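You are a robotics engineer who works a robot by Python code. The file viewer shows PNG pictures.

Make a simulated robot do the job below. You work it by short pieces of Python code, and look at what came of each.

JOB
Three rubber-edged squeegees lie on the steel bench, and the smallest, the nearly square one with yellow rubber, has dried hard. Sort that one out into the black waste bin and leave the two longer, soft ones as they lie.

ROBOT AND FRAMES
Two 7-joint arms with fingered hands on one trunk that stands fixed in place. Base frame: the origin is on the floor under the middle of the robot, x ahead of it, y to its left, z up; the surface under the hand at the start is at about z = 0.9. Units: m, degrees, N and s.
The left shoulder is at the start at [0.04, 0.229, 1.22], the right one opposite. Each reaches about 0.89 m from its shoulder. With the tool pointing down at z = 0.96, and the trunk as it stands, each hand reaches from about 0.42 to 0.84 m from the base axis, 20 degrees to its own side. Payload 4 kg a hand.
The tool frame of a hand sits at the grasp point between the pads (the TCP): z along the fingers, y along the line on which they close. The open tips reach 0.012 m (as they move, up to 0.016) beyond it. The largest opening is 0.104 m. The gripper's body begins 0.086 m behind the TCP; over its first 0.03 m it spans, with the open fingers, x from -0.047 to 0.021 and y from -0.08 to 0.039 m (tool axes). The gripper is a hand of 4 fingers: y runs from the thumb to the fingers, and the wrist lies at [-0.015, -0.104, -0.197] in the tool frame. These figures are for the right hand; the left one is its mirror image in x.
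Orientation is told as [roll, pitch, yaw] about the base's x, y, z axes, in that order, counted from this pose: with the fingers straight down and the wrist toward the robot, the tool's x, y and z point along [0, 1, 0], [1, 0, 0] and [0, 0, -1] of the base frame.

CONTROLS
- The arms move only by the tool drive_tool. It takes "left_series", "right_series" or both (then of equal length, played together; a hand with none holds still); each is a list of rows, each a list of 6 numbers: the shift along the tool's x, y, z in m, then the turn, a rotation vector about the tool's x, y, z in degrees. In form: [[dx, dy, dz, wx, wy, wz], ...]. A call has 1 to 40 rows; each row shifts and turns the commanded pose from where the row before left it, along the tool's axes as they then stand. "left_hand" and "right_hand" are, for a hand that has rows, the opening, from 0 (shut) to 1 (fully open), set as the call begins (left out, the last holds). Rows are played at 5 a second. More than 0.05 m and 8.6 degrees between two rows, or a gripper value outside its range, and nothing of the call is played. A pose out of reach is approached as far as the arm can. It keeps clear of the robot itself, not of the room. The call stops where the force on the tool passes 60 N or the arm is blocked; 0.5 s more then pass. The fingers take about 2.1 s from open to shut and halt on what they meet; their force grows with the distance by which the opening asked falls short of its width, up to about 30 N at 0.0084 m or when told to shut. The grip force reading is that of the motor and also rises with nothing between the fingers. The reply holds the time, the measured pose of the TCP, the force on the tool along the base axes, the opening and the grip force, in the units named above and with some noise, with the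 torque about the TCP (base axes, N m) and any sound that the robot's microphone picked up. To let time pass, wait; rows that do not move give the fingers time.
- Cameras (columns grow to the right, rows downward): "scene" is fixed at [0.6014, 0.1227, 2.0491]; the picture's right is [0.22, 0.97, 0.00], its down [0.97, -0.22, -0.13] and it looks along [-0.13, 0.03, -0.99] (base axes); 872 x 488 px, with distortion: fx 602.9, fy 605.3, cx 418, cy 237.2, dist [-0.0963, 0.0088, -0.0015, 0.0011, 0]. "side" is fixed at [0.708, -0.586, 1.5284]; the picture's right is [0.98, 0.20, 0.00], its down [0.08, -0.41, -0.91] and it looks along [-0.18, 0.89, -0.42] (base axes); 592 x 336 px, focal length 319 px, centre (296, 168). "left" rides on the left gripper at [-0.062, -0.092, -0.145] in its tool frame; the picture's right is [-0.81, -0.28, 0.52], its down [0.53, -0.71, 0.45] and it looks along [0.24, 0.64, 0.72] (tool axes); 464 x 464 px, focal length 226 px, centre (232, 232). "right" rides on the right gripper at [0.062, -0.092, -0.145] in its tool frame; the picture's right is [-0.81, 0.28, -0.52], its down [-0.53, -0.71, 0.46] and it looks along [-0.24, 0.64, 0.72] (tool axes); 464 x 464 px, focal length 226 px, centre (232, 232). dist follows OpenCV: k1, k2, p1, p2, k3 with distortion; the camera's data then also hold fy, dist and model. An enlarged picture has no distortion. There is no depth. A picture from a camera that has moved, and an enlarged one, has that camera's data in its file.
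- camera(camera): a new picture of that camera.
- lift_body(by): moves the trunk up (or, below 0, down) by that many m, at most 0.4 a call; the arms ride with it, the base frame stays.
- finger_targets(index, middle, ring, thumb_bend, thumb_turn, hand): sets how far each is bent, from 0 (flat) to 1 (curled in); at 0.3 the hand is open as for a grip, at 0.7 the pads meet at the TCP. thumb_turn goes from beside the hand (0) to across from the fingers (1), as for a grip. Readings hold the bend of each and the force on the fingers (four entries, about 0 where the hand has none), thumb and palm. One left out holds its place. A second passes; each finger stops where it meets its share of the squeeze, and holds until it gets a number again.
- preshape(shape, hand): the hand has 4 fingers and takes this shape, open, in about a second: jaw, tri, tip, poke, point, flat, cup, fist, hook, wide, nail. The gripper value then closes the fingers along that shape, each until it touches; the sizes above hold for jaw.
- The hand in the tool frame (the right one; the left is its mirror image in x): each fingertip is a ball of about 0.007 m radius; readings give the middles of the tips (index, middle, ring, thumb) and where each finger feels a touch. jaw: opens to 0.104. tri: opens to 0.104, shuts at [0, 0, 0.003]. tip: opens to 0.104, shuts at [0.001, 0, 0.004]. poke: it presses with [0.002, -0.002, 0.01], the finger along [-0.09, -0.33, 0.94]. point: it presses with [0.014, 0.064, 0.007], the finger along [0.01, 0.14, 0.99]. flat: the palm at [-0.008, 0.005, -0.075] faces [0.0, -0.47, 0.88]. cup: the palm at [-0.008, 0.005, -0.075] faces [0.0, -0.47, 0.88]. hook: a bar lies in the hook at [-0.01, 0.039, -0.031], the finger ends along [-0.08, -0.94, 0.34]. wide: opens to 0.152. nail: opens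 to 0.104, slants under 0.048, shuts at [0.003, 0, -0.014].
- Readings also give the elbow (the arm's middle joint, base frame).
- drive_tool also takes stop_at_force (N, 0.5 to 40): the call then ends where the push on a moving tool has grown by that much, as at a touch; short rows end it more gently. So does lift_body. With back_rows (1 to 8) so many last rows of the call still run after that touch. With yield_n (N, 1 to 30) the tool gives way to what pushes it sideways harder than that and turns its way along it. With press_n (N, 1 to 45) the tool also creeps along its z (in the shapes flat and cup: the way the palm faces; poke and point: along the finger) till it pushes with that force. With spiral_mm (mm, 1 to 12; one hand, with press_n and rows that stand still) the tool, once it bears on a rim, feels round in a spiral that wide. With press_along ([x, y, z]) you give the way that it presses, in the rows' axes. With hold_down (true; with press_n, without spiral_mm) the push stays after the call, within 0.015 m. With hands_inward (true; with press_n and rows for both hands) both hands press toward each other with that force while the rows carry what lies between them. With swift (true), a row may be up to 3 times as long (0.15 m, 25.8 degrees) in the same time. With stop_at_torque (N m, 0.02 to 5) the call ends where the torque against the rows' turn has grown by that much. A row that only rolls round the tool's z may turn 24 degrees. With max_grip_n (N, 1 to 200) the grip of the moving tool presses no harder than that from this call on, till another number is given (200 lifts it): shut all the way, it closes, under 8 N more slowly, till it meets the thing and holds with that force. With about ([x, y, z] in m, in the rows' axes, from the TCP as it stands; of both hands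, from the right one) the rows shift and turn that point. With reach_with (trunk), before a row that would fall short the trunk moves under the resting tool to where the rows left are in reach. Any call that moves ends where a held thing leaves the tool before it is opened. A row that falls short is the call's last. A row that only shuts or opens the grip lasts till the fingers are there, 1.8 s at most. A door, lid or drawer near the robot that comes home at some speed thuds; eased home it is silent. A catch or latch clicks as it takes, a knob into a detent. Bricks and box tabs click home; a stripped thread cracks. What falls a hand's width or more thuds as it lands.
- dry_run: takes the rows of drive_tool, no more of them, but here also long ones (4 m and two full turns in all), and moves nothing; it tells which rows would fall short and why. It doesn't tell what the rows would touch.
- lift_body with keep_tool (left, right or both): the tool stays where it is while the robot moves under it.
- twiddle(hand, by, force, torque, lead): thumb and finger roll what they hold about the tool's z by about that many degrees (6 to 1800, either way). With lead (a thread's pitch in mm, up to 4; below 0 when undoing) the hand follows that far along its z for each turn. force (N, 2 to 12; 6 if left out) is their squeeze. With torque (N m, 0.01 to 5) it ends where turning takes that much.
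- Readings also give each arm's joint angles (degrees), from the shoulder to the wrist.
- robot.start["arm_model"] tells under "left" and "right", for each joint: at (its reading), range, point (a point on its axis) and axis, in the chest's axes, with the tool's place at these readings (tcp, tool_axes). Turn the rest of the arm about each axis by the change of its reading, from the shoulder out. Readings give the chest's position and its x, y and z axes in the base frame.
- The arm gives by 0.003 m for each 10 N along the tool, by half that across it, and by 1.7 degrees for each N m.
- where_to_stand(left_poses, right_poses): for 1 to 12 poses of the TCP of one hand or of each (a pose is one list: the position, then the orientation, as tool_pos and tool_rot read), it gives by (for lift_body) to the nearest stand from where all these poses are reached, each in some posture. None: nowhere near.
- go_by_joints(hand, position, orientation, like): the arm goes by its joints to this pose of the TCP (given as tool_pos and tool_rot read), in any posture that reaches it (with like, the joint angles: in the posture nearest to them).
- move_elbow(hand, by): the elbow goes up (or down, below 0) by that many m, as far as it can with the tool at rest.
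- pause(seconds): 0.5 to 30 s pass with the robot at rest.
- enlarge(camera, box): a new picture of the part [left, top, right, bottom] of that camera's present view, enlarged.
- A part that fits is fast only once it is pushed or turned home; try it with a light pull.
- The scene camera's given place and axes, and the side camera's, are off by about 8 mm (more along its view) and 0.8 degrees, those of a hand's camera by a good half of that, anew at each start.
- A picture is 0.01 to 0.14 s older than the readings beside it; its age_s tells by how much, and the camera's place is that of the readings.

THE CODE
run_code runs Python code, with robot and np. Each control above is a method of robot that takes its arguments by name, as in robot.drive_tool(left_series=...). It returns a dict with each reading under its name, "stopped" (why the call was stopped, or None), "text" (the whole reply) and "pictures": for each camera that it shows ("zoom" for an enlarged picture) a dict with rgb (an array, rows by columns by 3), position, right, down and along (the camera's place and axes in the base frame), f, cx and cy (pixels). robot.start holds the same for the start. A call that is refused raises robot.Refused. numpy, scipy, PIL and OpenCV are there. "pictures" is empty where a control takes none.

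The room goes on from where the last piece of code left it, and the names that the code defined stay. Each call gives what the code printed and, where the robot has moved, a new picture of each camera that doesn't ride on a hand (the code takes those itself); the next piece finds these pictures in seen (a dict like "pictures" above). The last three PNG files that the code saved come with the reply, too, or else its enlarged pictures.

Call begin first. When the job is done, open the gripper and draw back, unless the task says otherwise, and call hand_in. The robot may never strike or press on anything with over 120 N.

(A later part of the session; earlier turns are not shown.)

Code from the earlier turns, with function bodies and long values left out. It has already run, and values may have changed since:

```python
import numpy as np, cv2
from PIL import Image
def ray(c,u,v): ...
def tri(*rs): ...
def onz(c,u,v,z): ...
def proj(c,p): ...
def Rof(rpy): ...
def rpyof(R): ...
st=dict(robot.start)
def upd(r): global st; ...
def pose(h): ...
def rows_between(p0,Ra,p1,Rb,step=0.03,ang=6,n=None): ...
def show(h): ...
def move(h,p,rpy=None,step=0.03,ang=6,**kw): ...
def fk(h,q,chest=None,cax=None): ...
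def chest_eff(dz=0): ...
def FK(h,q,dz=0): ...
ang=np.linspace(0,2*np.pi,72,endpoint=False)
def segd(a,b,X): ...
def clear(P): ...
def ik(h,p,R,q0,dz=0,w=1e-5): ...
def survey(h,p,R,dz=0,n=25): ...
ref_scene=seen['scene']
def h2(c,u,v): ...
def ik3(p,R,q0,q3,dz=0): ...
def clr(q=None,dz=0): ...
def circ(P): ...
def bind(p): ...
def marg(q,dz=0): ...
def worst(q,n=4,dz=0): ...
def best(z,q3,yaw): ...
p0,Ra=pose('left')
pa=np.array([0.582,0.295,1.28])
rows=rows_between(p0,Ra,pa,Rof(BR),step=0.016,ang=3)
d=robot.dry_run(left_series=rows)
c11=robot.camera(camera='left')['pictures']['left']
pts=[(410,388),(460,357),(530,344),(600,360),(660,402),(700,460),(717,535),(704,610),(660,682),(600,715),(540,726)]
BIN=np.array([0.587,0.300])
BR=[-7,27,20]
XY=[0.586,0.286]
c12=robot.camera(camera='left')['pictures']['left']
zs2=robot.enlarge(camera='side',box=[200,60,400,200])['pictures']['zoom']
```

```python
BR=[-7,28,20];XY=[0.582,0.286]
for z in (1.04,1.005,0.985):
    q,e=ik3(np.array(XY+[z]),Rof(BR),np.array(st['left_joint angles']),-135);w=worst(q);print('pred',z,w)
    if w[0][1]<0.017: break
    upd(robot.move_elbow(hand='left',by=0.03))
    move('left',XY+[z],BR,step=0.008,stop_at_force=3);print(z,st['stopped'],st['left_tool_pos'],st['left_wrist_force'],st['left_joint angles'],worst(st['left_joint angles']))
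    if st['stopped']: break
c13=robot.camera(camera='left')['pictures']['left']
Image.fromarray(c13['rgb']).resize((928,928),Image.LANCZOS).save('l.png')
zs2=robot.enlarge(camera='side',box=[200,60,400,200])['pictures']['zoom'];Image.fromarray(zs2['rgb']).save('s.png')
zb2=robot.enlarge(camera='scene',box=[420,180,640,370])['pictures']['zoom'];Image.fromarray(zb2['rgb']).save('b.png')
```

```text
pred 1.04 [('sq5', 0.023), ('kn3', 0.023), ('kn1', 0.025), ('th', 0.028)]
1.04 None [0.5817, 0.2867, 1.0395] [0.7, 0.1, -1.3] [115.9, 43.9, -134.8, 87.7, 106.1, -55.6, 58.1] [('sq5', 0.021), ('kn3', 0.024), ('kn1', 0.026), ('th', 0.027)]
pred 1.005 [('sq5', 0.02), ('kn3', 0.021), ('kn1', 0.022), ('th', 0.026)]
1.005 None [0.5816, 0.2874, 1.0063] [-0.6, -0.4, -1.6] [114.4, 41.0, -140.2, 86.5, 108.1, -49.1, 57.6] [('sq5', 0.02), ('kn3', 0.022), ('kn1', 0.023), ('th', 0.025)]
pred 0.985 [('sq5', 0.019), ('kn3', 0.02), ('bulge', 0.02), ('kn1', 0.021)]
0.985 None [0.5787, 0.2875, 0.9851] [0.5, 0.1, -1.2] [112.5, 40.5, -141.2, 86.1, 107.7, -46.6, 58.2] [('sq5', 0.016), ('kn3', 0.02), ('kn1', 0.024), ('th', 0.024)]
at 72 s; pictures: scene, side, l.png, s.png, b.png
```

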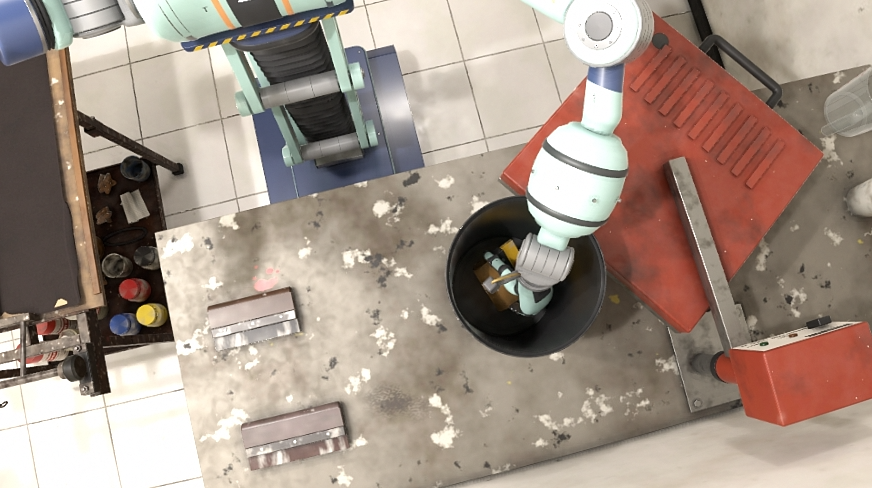

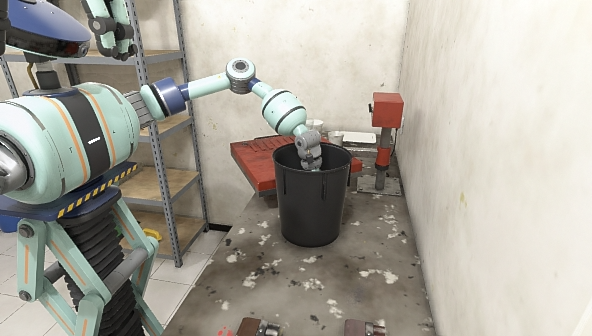

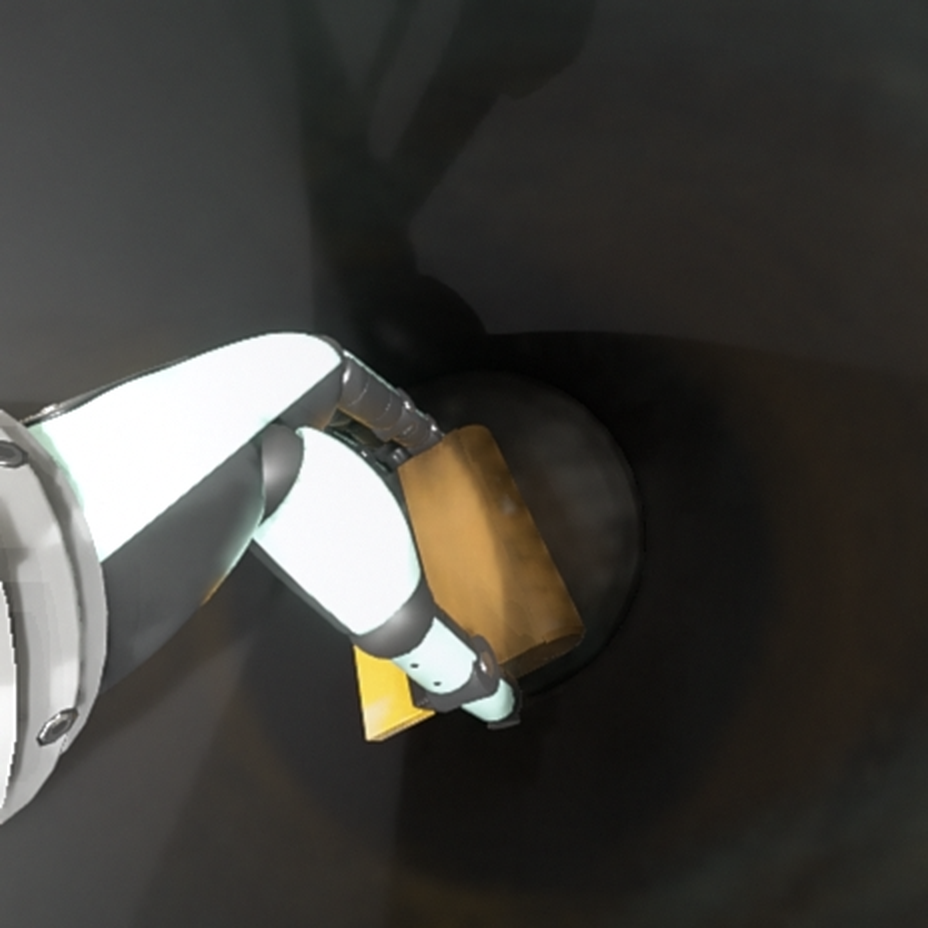

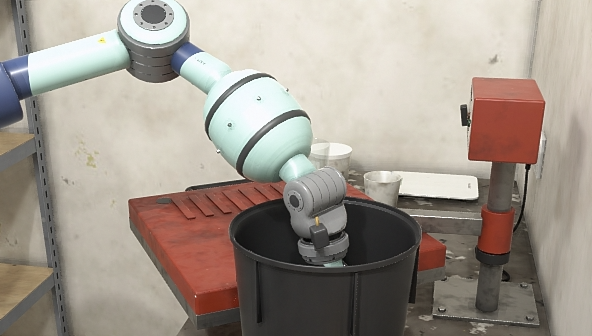

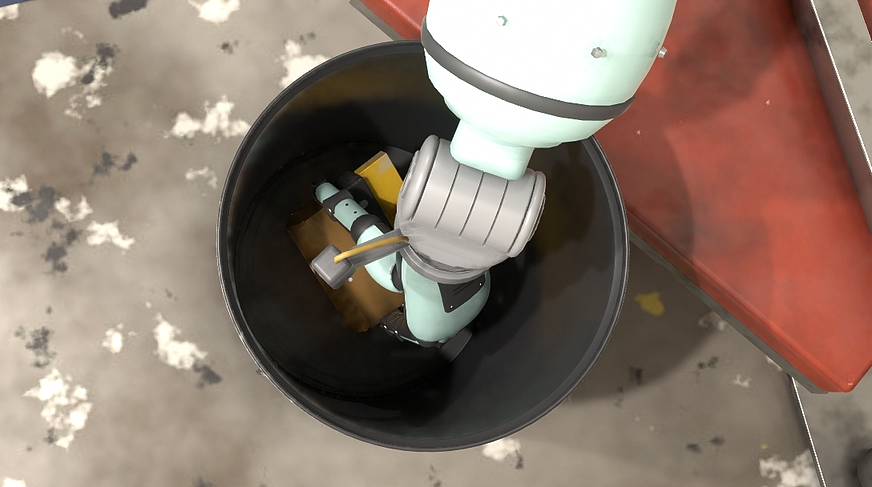

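```python
r=upd(robot.drive_tool(left_series=[[0]*6]*6,left_hand=0.76));print(r['text']);print(worst(st['left_joint angles']))
c14=robot.camera(camera='left')['pictures']['left']
Image.fromarray(c14['rgb']).resize((928,928),Image.LANCZOS).save('l.png')
zb2=robot.enlarge(camera='scene',box=[420,180,640,370])['pictures']['zoom'];Image.fromarray(zb2['rgb']).save('b.png')
```

```text
t: 74.6
left_tool_pos: [0.5801, 0.2857, 0.9848]
left_tool_rot: [-7.0, 28.3, 20.3]
left_wrist_force: [-0.2, -0.2, -0.1]
left_mean force: [-0.03, -0.03, -0.21]
left_wrist_torque: [0.01, 0.01, 0.01]
left_width: 0.1129
left_finger_force: 0.0
left_shape: wide
left_bend: [0.27, 0.27, 0.26, 0.14, 0.97]
left_finger forces: [0.0, 0.0, 0.0, 0.0, 0.0, 0.0]
left_fingertips: [[-0.0057, 0.062, 0.0012], [0.0111, 0.0653, 0.0007], [0.0285, 0.0648, -0.0024], [0.0006, -0.0651, -0.0015]]
left_joint angles: [112.6, 40.5, -141.2, 86.1, 107.8, -46.6, 58.2]
left_elbow: [0.3043, 0.4351, 1.3746]
right_tool_pos: [0.446, -0.3306, 1.5113]
right_tool_rot: [-0.3, 0.0, 10.0]
right_wrist_force: [0.3, -0.3, 0.2]
right_mean force: [-0.1, 0.08, -0.08]
right_wrist_torque: [0.0, 0.0, 0.0]
right_width: 0.1037
right_finger_force: 0.1
right_shape: jaw
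right_bend: [0.3, 0.3, 0.3, 0.3, 0.97]
right_finger forces: [0.1, 0.0, 0.0, 0.0, 0.0, 0.0]
right_fingertips: [[0.0064, 0.0577, 0.0026], [-0.011, 0.0592, 0.0046], [-0.0288, 0.0592, 0.0], [0.0004, -0.0589, 0.0021]]
right_joint angles: [142.1, 55.4, -83.9, 85.8, -77.5, 105.6, -154.6]
right_elbow: [0.1748, -0.4993, 1.4681]
left joints allow a turn about the tool's z of: [100.0, -90.0]
trunk travel left (down, up): [-0.495, 0.012]
chest position: [0.0174, 0.0018, 1.2913]
chest axes: [[0.9999, 0.0, -0.0136], [0.0, 1.0, 0.0], [0.0136, 0.0, 0.9999]]
[('sq5', 0.016), ('kn3', 0.02), ('kn1', 0.024), ('th', 0.024)]
at 75 s; pictures: scene, side, l.png, b.png
```

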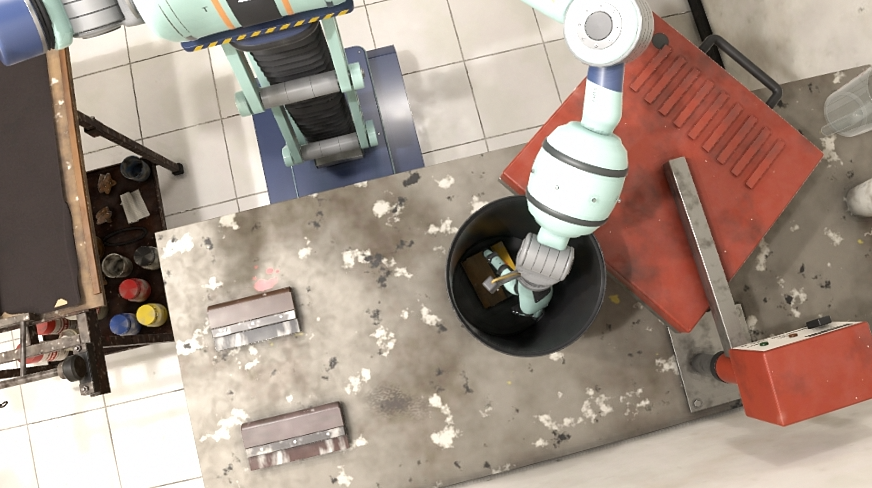

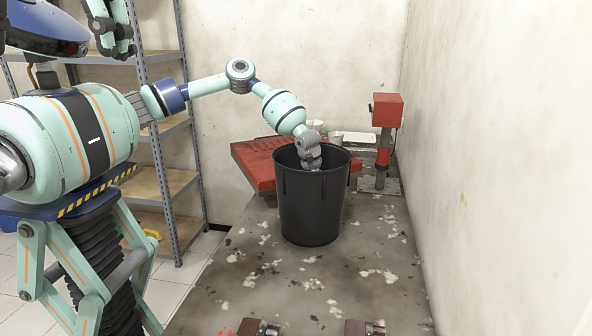

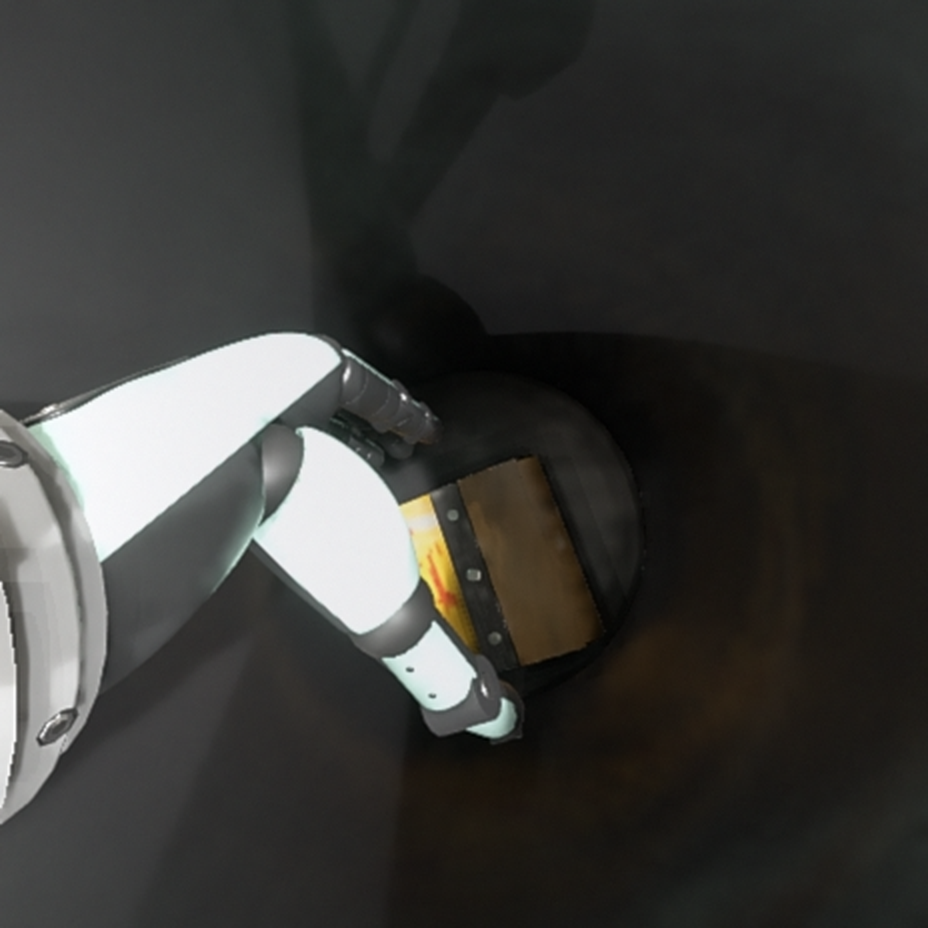

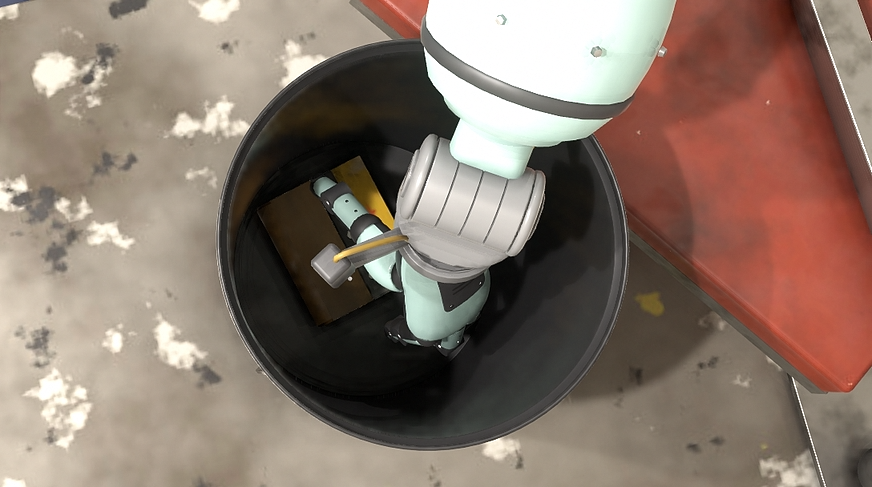

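```python
ok=True
for z in (1.03,1.10,1.18,1.30):
    move('left',[0.582,0.287,z],BR,step=0.012,stop_at_force=4);print(z,st['stopped'],st['left_wrist_force'],st['left_joint angles'],worst(st['left_joint angles'],3))
    if st['stopped']: ok=False;break
if ok:
    p0,Ra=pose('left')
    rows=rows_between(p0,Ra,np.array([0.42,0.36,1.45]),Rof([0,5,5]),step=0.02,ang=3)
    d=robot.dry_run(left_series=rows);print(d['text'])
    if 'every row' in d['text']:
        upd(robot.drive_tool(left_series=rows,left_hand=1.0));show('left')
    upd(robot.pause(seconds=1.5))
    zb2=robot.enlarge(camera='scene',box=[420,180,640,370])['pictures']['zoom'];Image.fromarray(zb2['rgb']).save('b.png')
    Sn=robot.camera(camera='scene')['pictures']['scene']
    Image.fromarray(np.clip(np.abs(ref_scene['rgb'].astype(int)-Sn['rgb'].astype(int))*3,0,255).astype(np.uint8)).save('d.png')
```

```text
1.03 None [-0.2, 0.8, 0.0] [113.6, 44.7, -133.0, 87.1, 104.7, -55.5, 58.3] [('sq5', 0.02), ('kn3', 0.021), ('kn1', 0.025)]
1.1 None [0.2, 0.1, -0.2] [116.3, 47.9, -123.2, 87.9, 103.1, -67.3, 57.9] [('sq5', 0.025), ('kn3', 0.027), ('kn1', 0.029)]
1.18 None [-0.2, -0.6, 0.0] [121.3, 47.3, -118.3, 84.0, 107.0, -77.1, 55.5] [('kn3', 0.031), ('kn1', 0.034), ('sq5', 0.036)]
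1.3 None [-0.7, 0.0, -0.5] [129.3, 41.9, -115.2, 72.9, 113.2, -89.6, 50.6] [('tip3', 0.108), ('sq7', 0.108), ('tip1', 0.11)]
every row is in reach
left fingertips at the last pose, as now bent (base frame): [[0.483, 0.359, 1.444], [0.485, 0.376, 1.444], [0.483, 0.393, 1.448], [0.357, 0.353, 1.458]]
  tool_pos [0.4212, 0.3605, 1.4506]
  tool_rot [0.3, 5.2, 5.1]
  wrist_force [-0.1, 0.5, -0.7]
  wrist_torque [-0.01, -0.02, 0.01]
  width 0.1519
  finger_force 0.1
  finger forces [0.1, 0.1, 0.0, 0.0, 0.0, 0.1]
  joint angles [156.9, 62.0, -107.4, 97.9, 104.9, -102.6, 38.7]
  elbow [0.1208, 0.5186, 1.4541]
  chest [0.0165, 0.0003, 1.2884] stopped None t 91.7
at 93 s; pictures: scene, side, b.png, d.png
```

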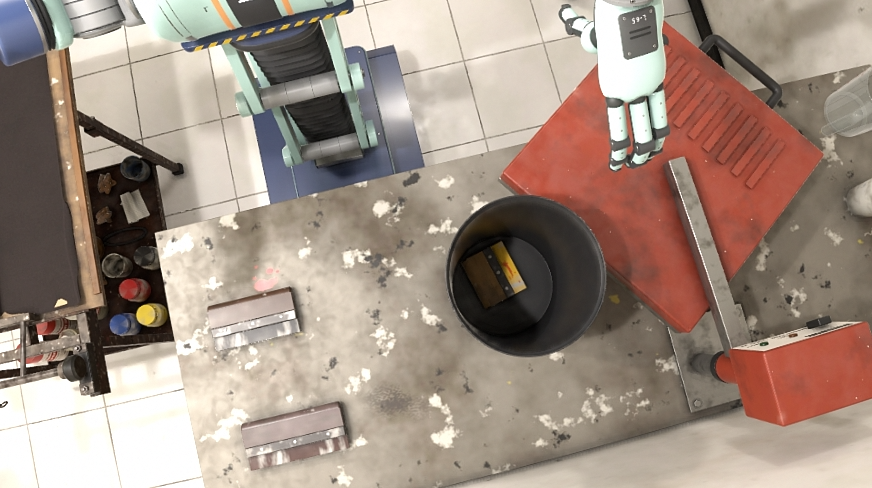

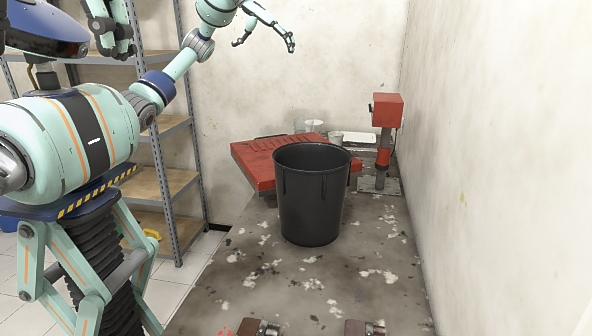

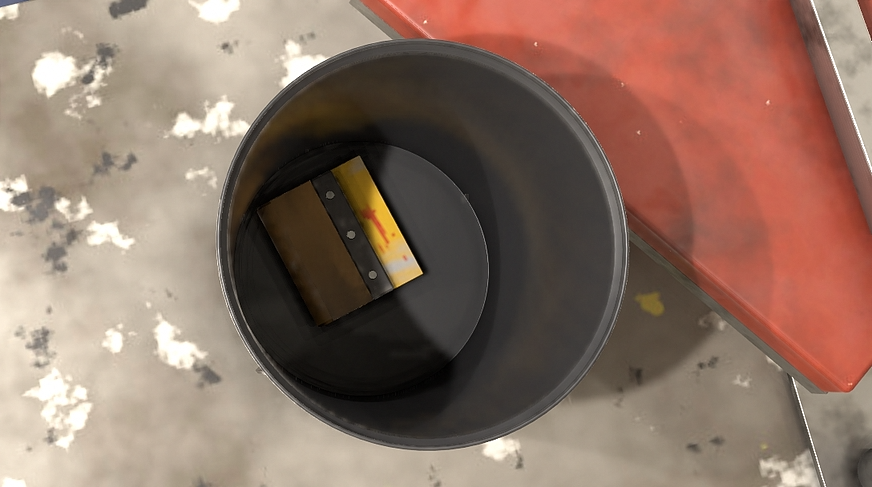

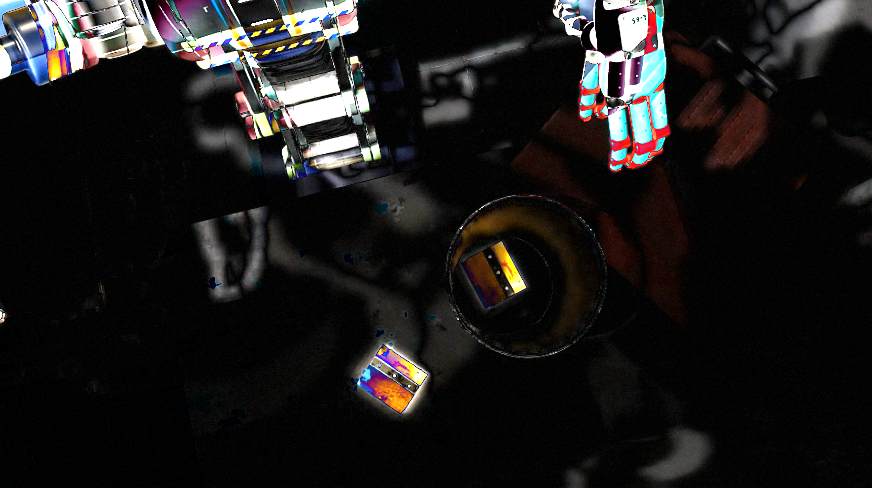

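Request:
hand_in()

```text
Handed in.
```

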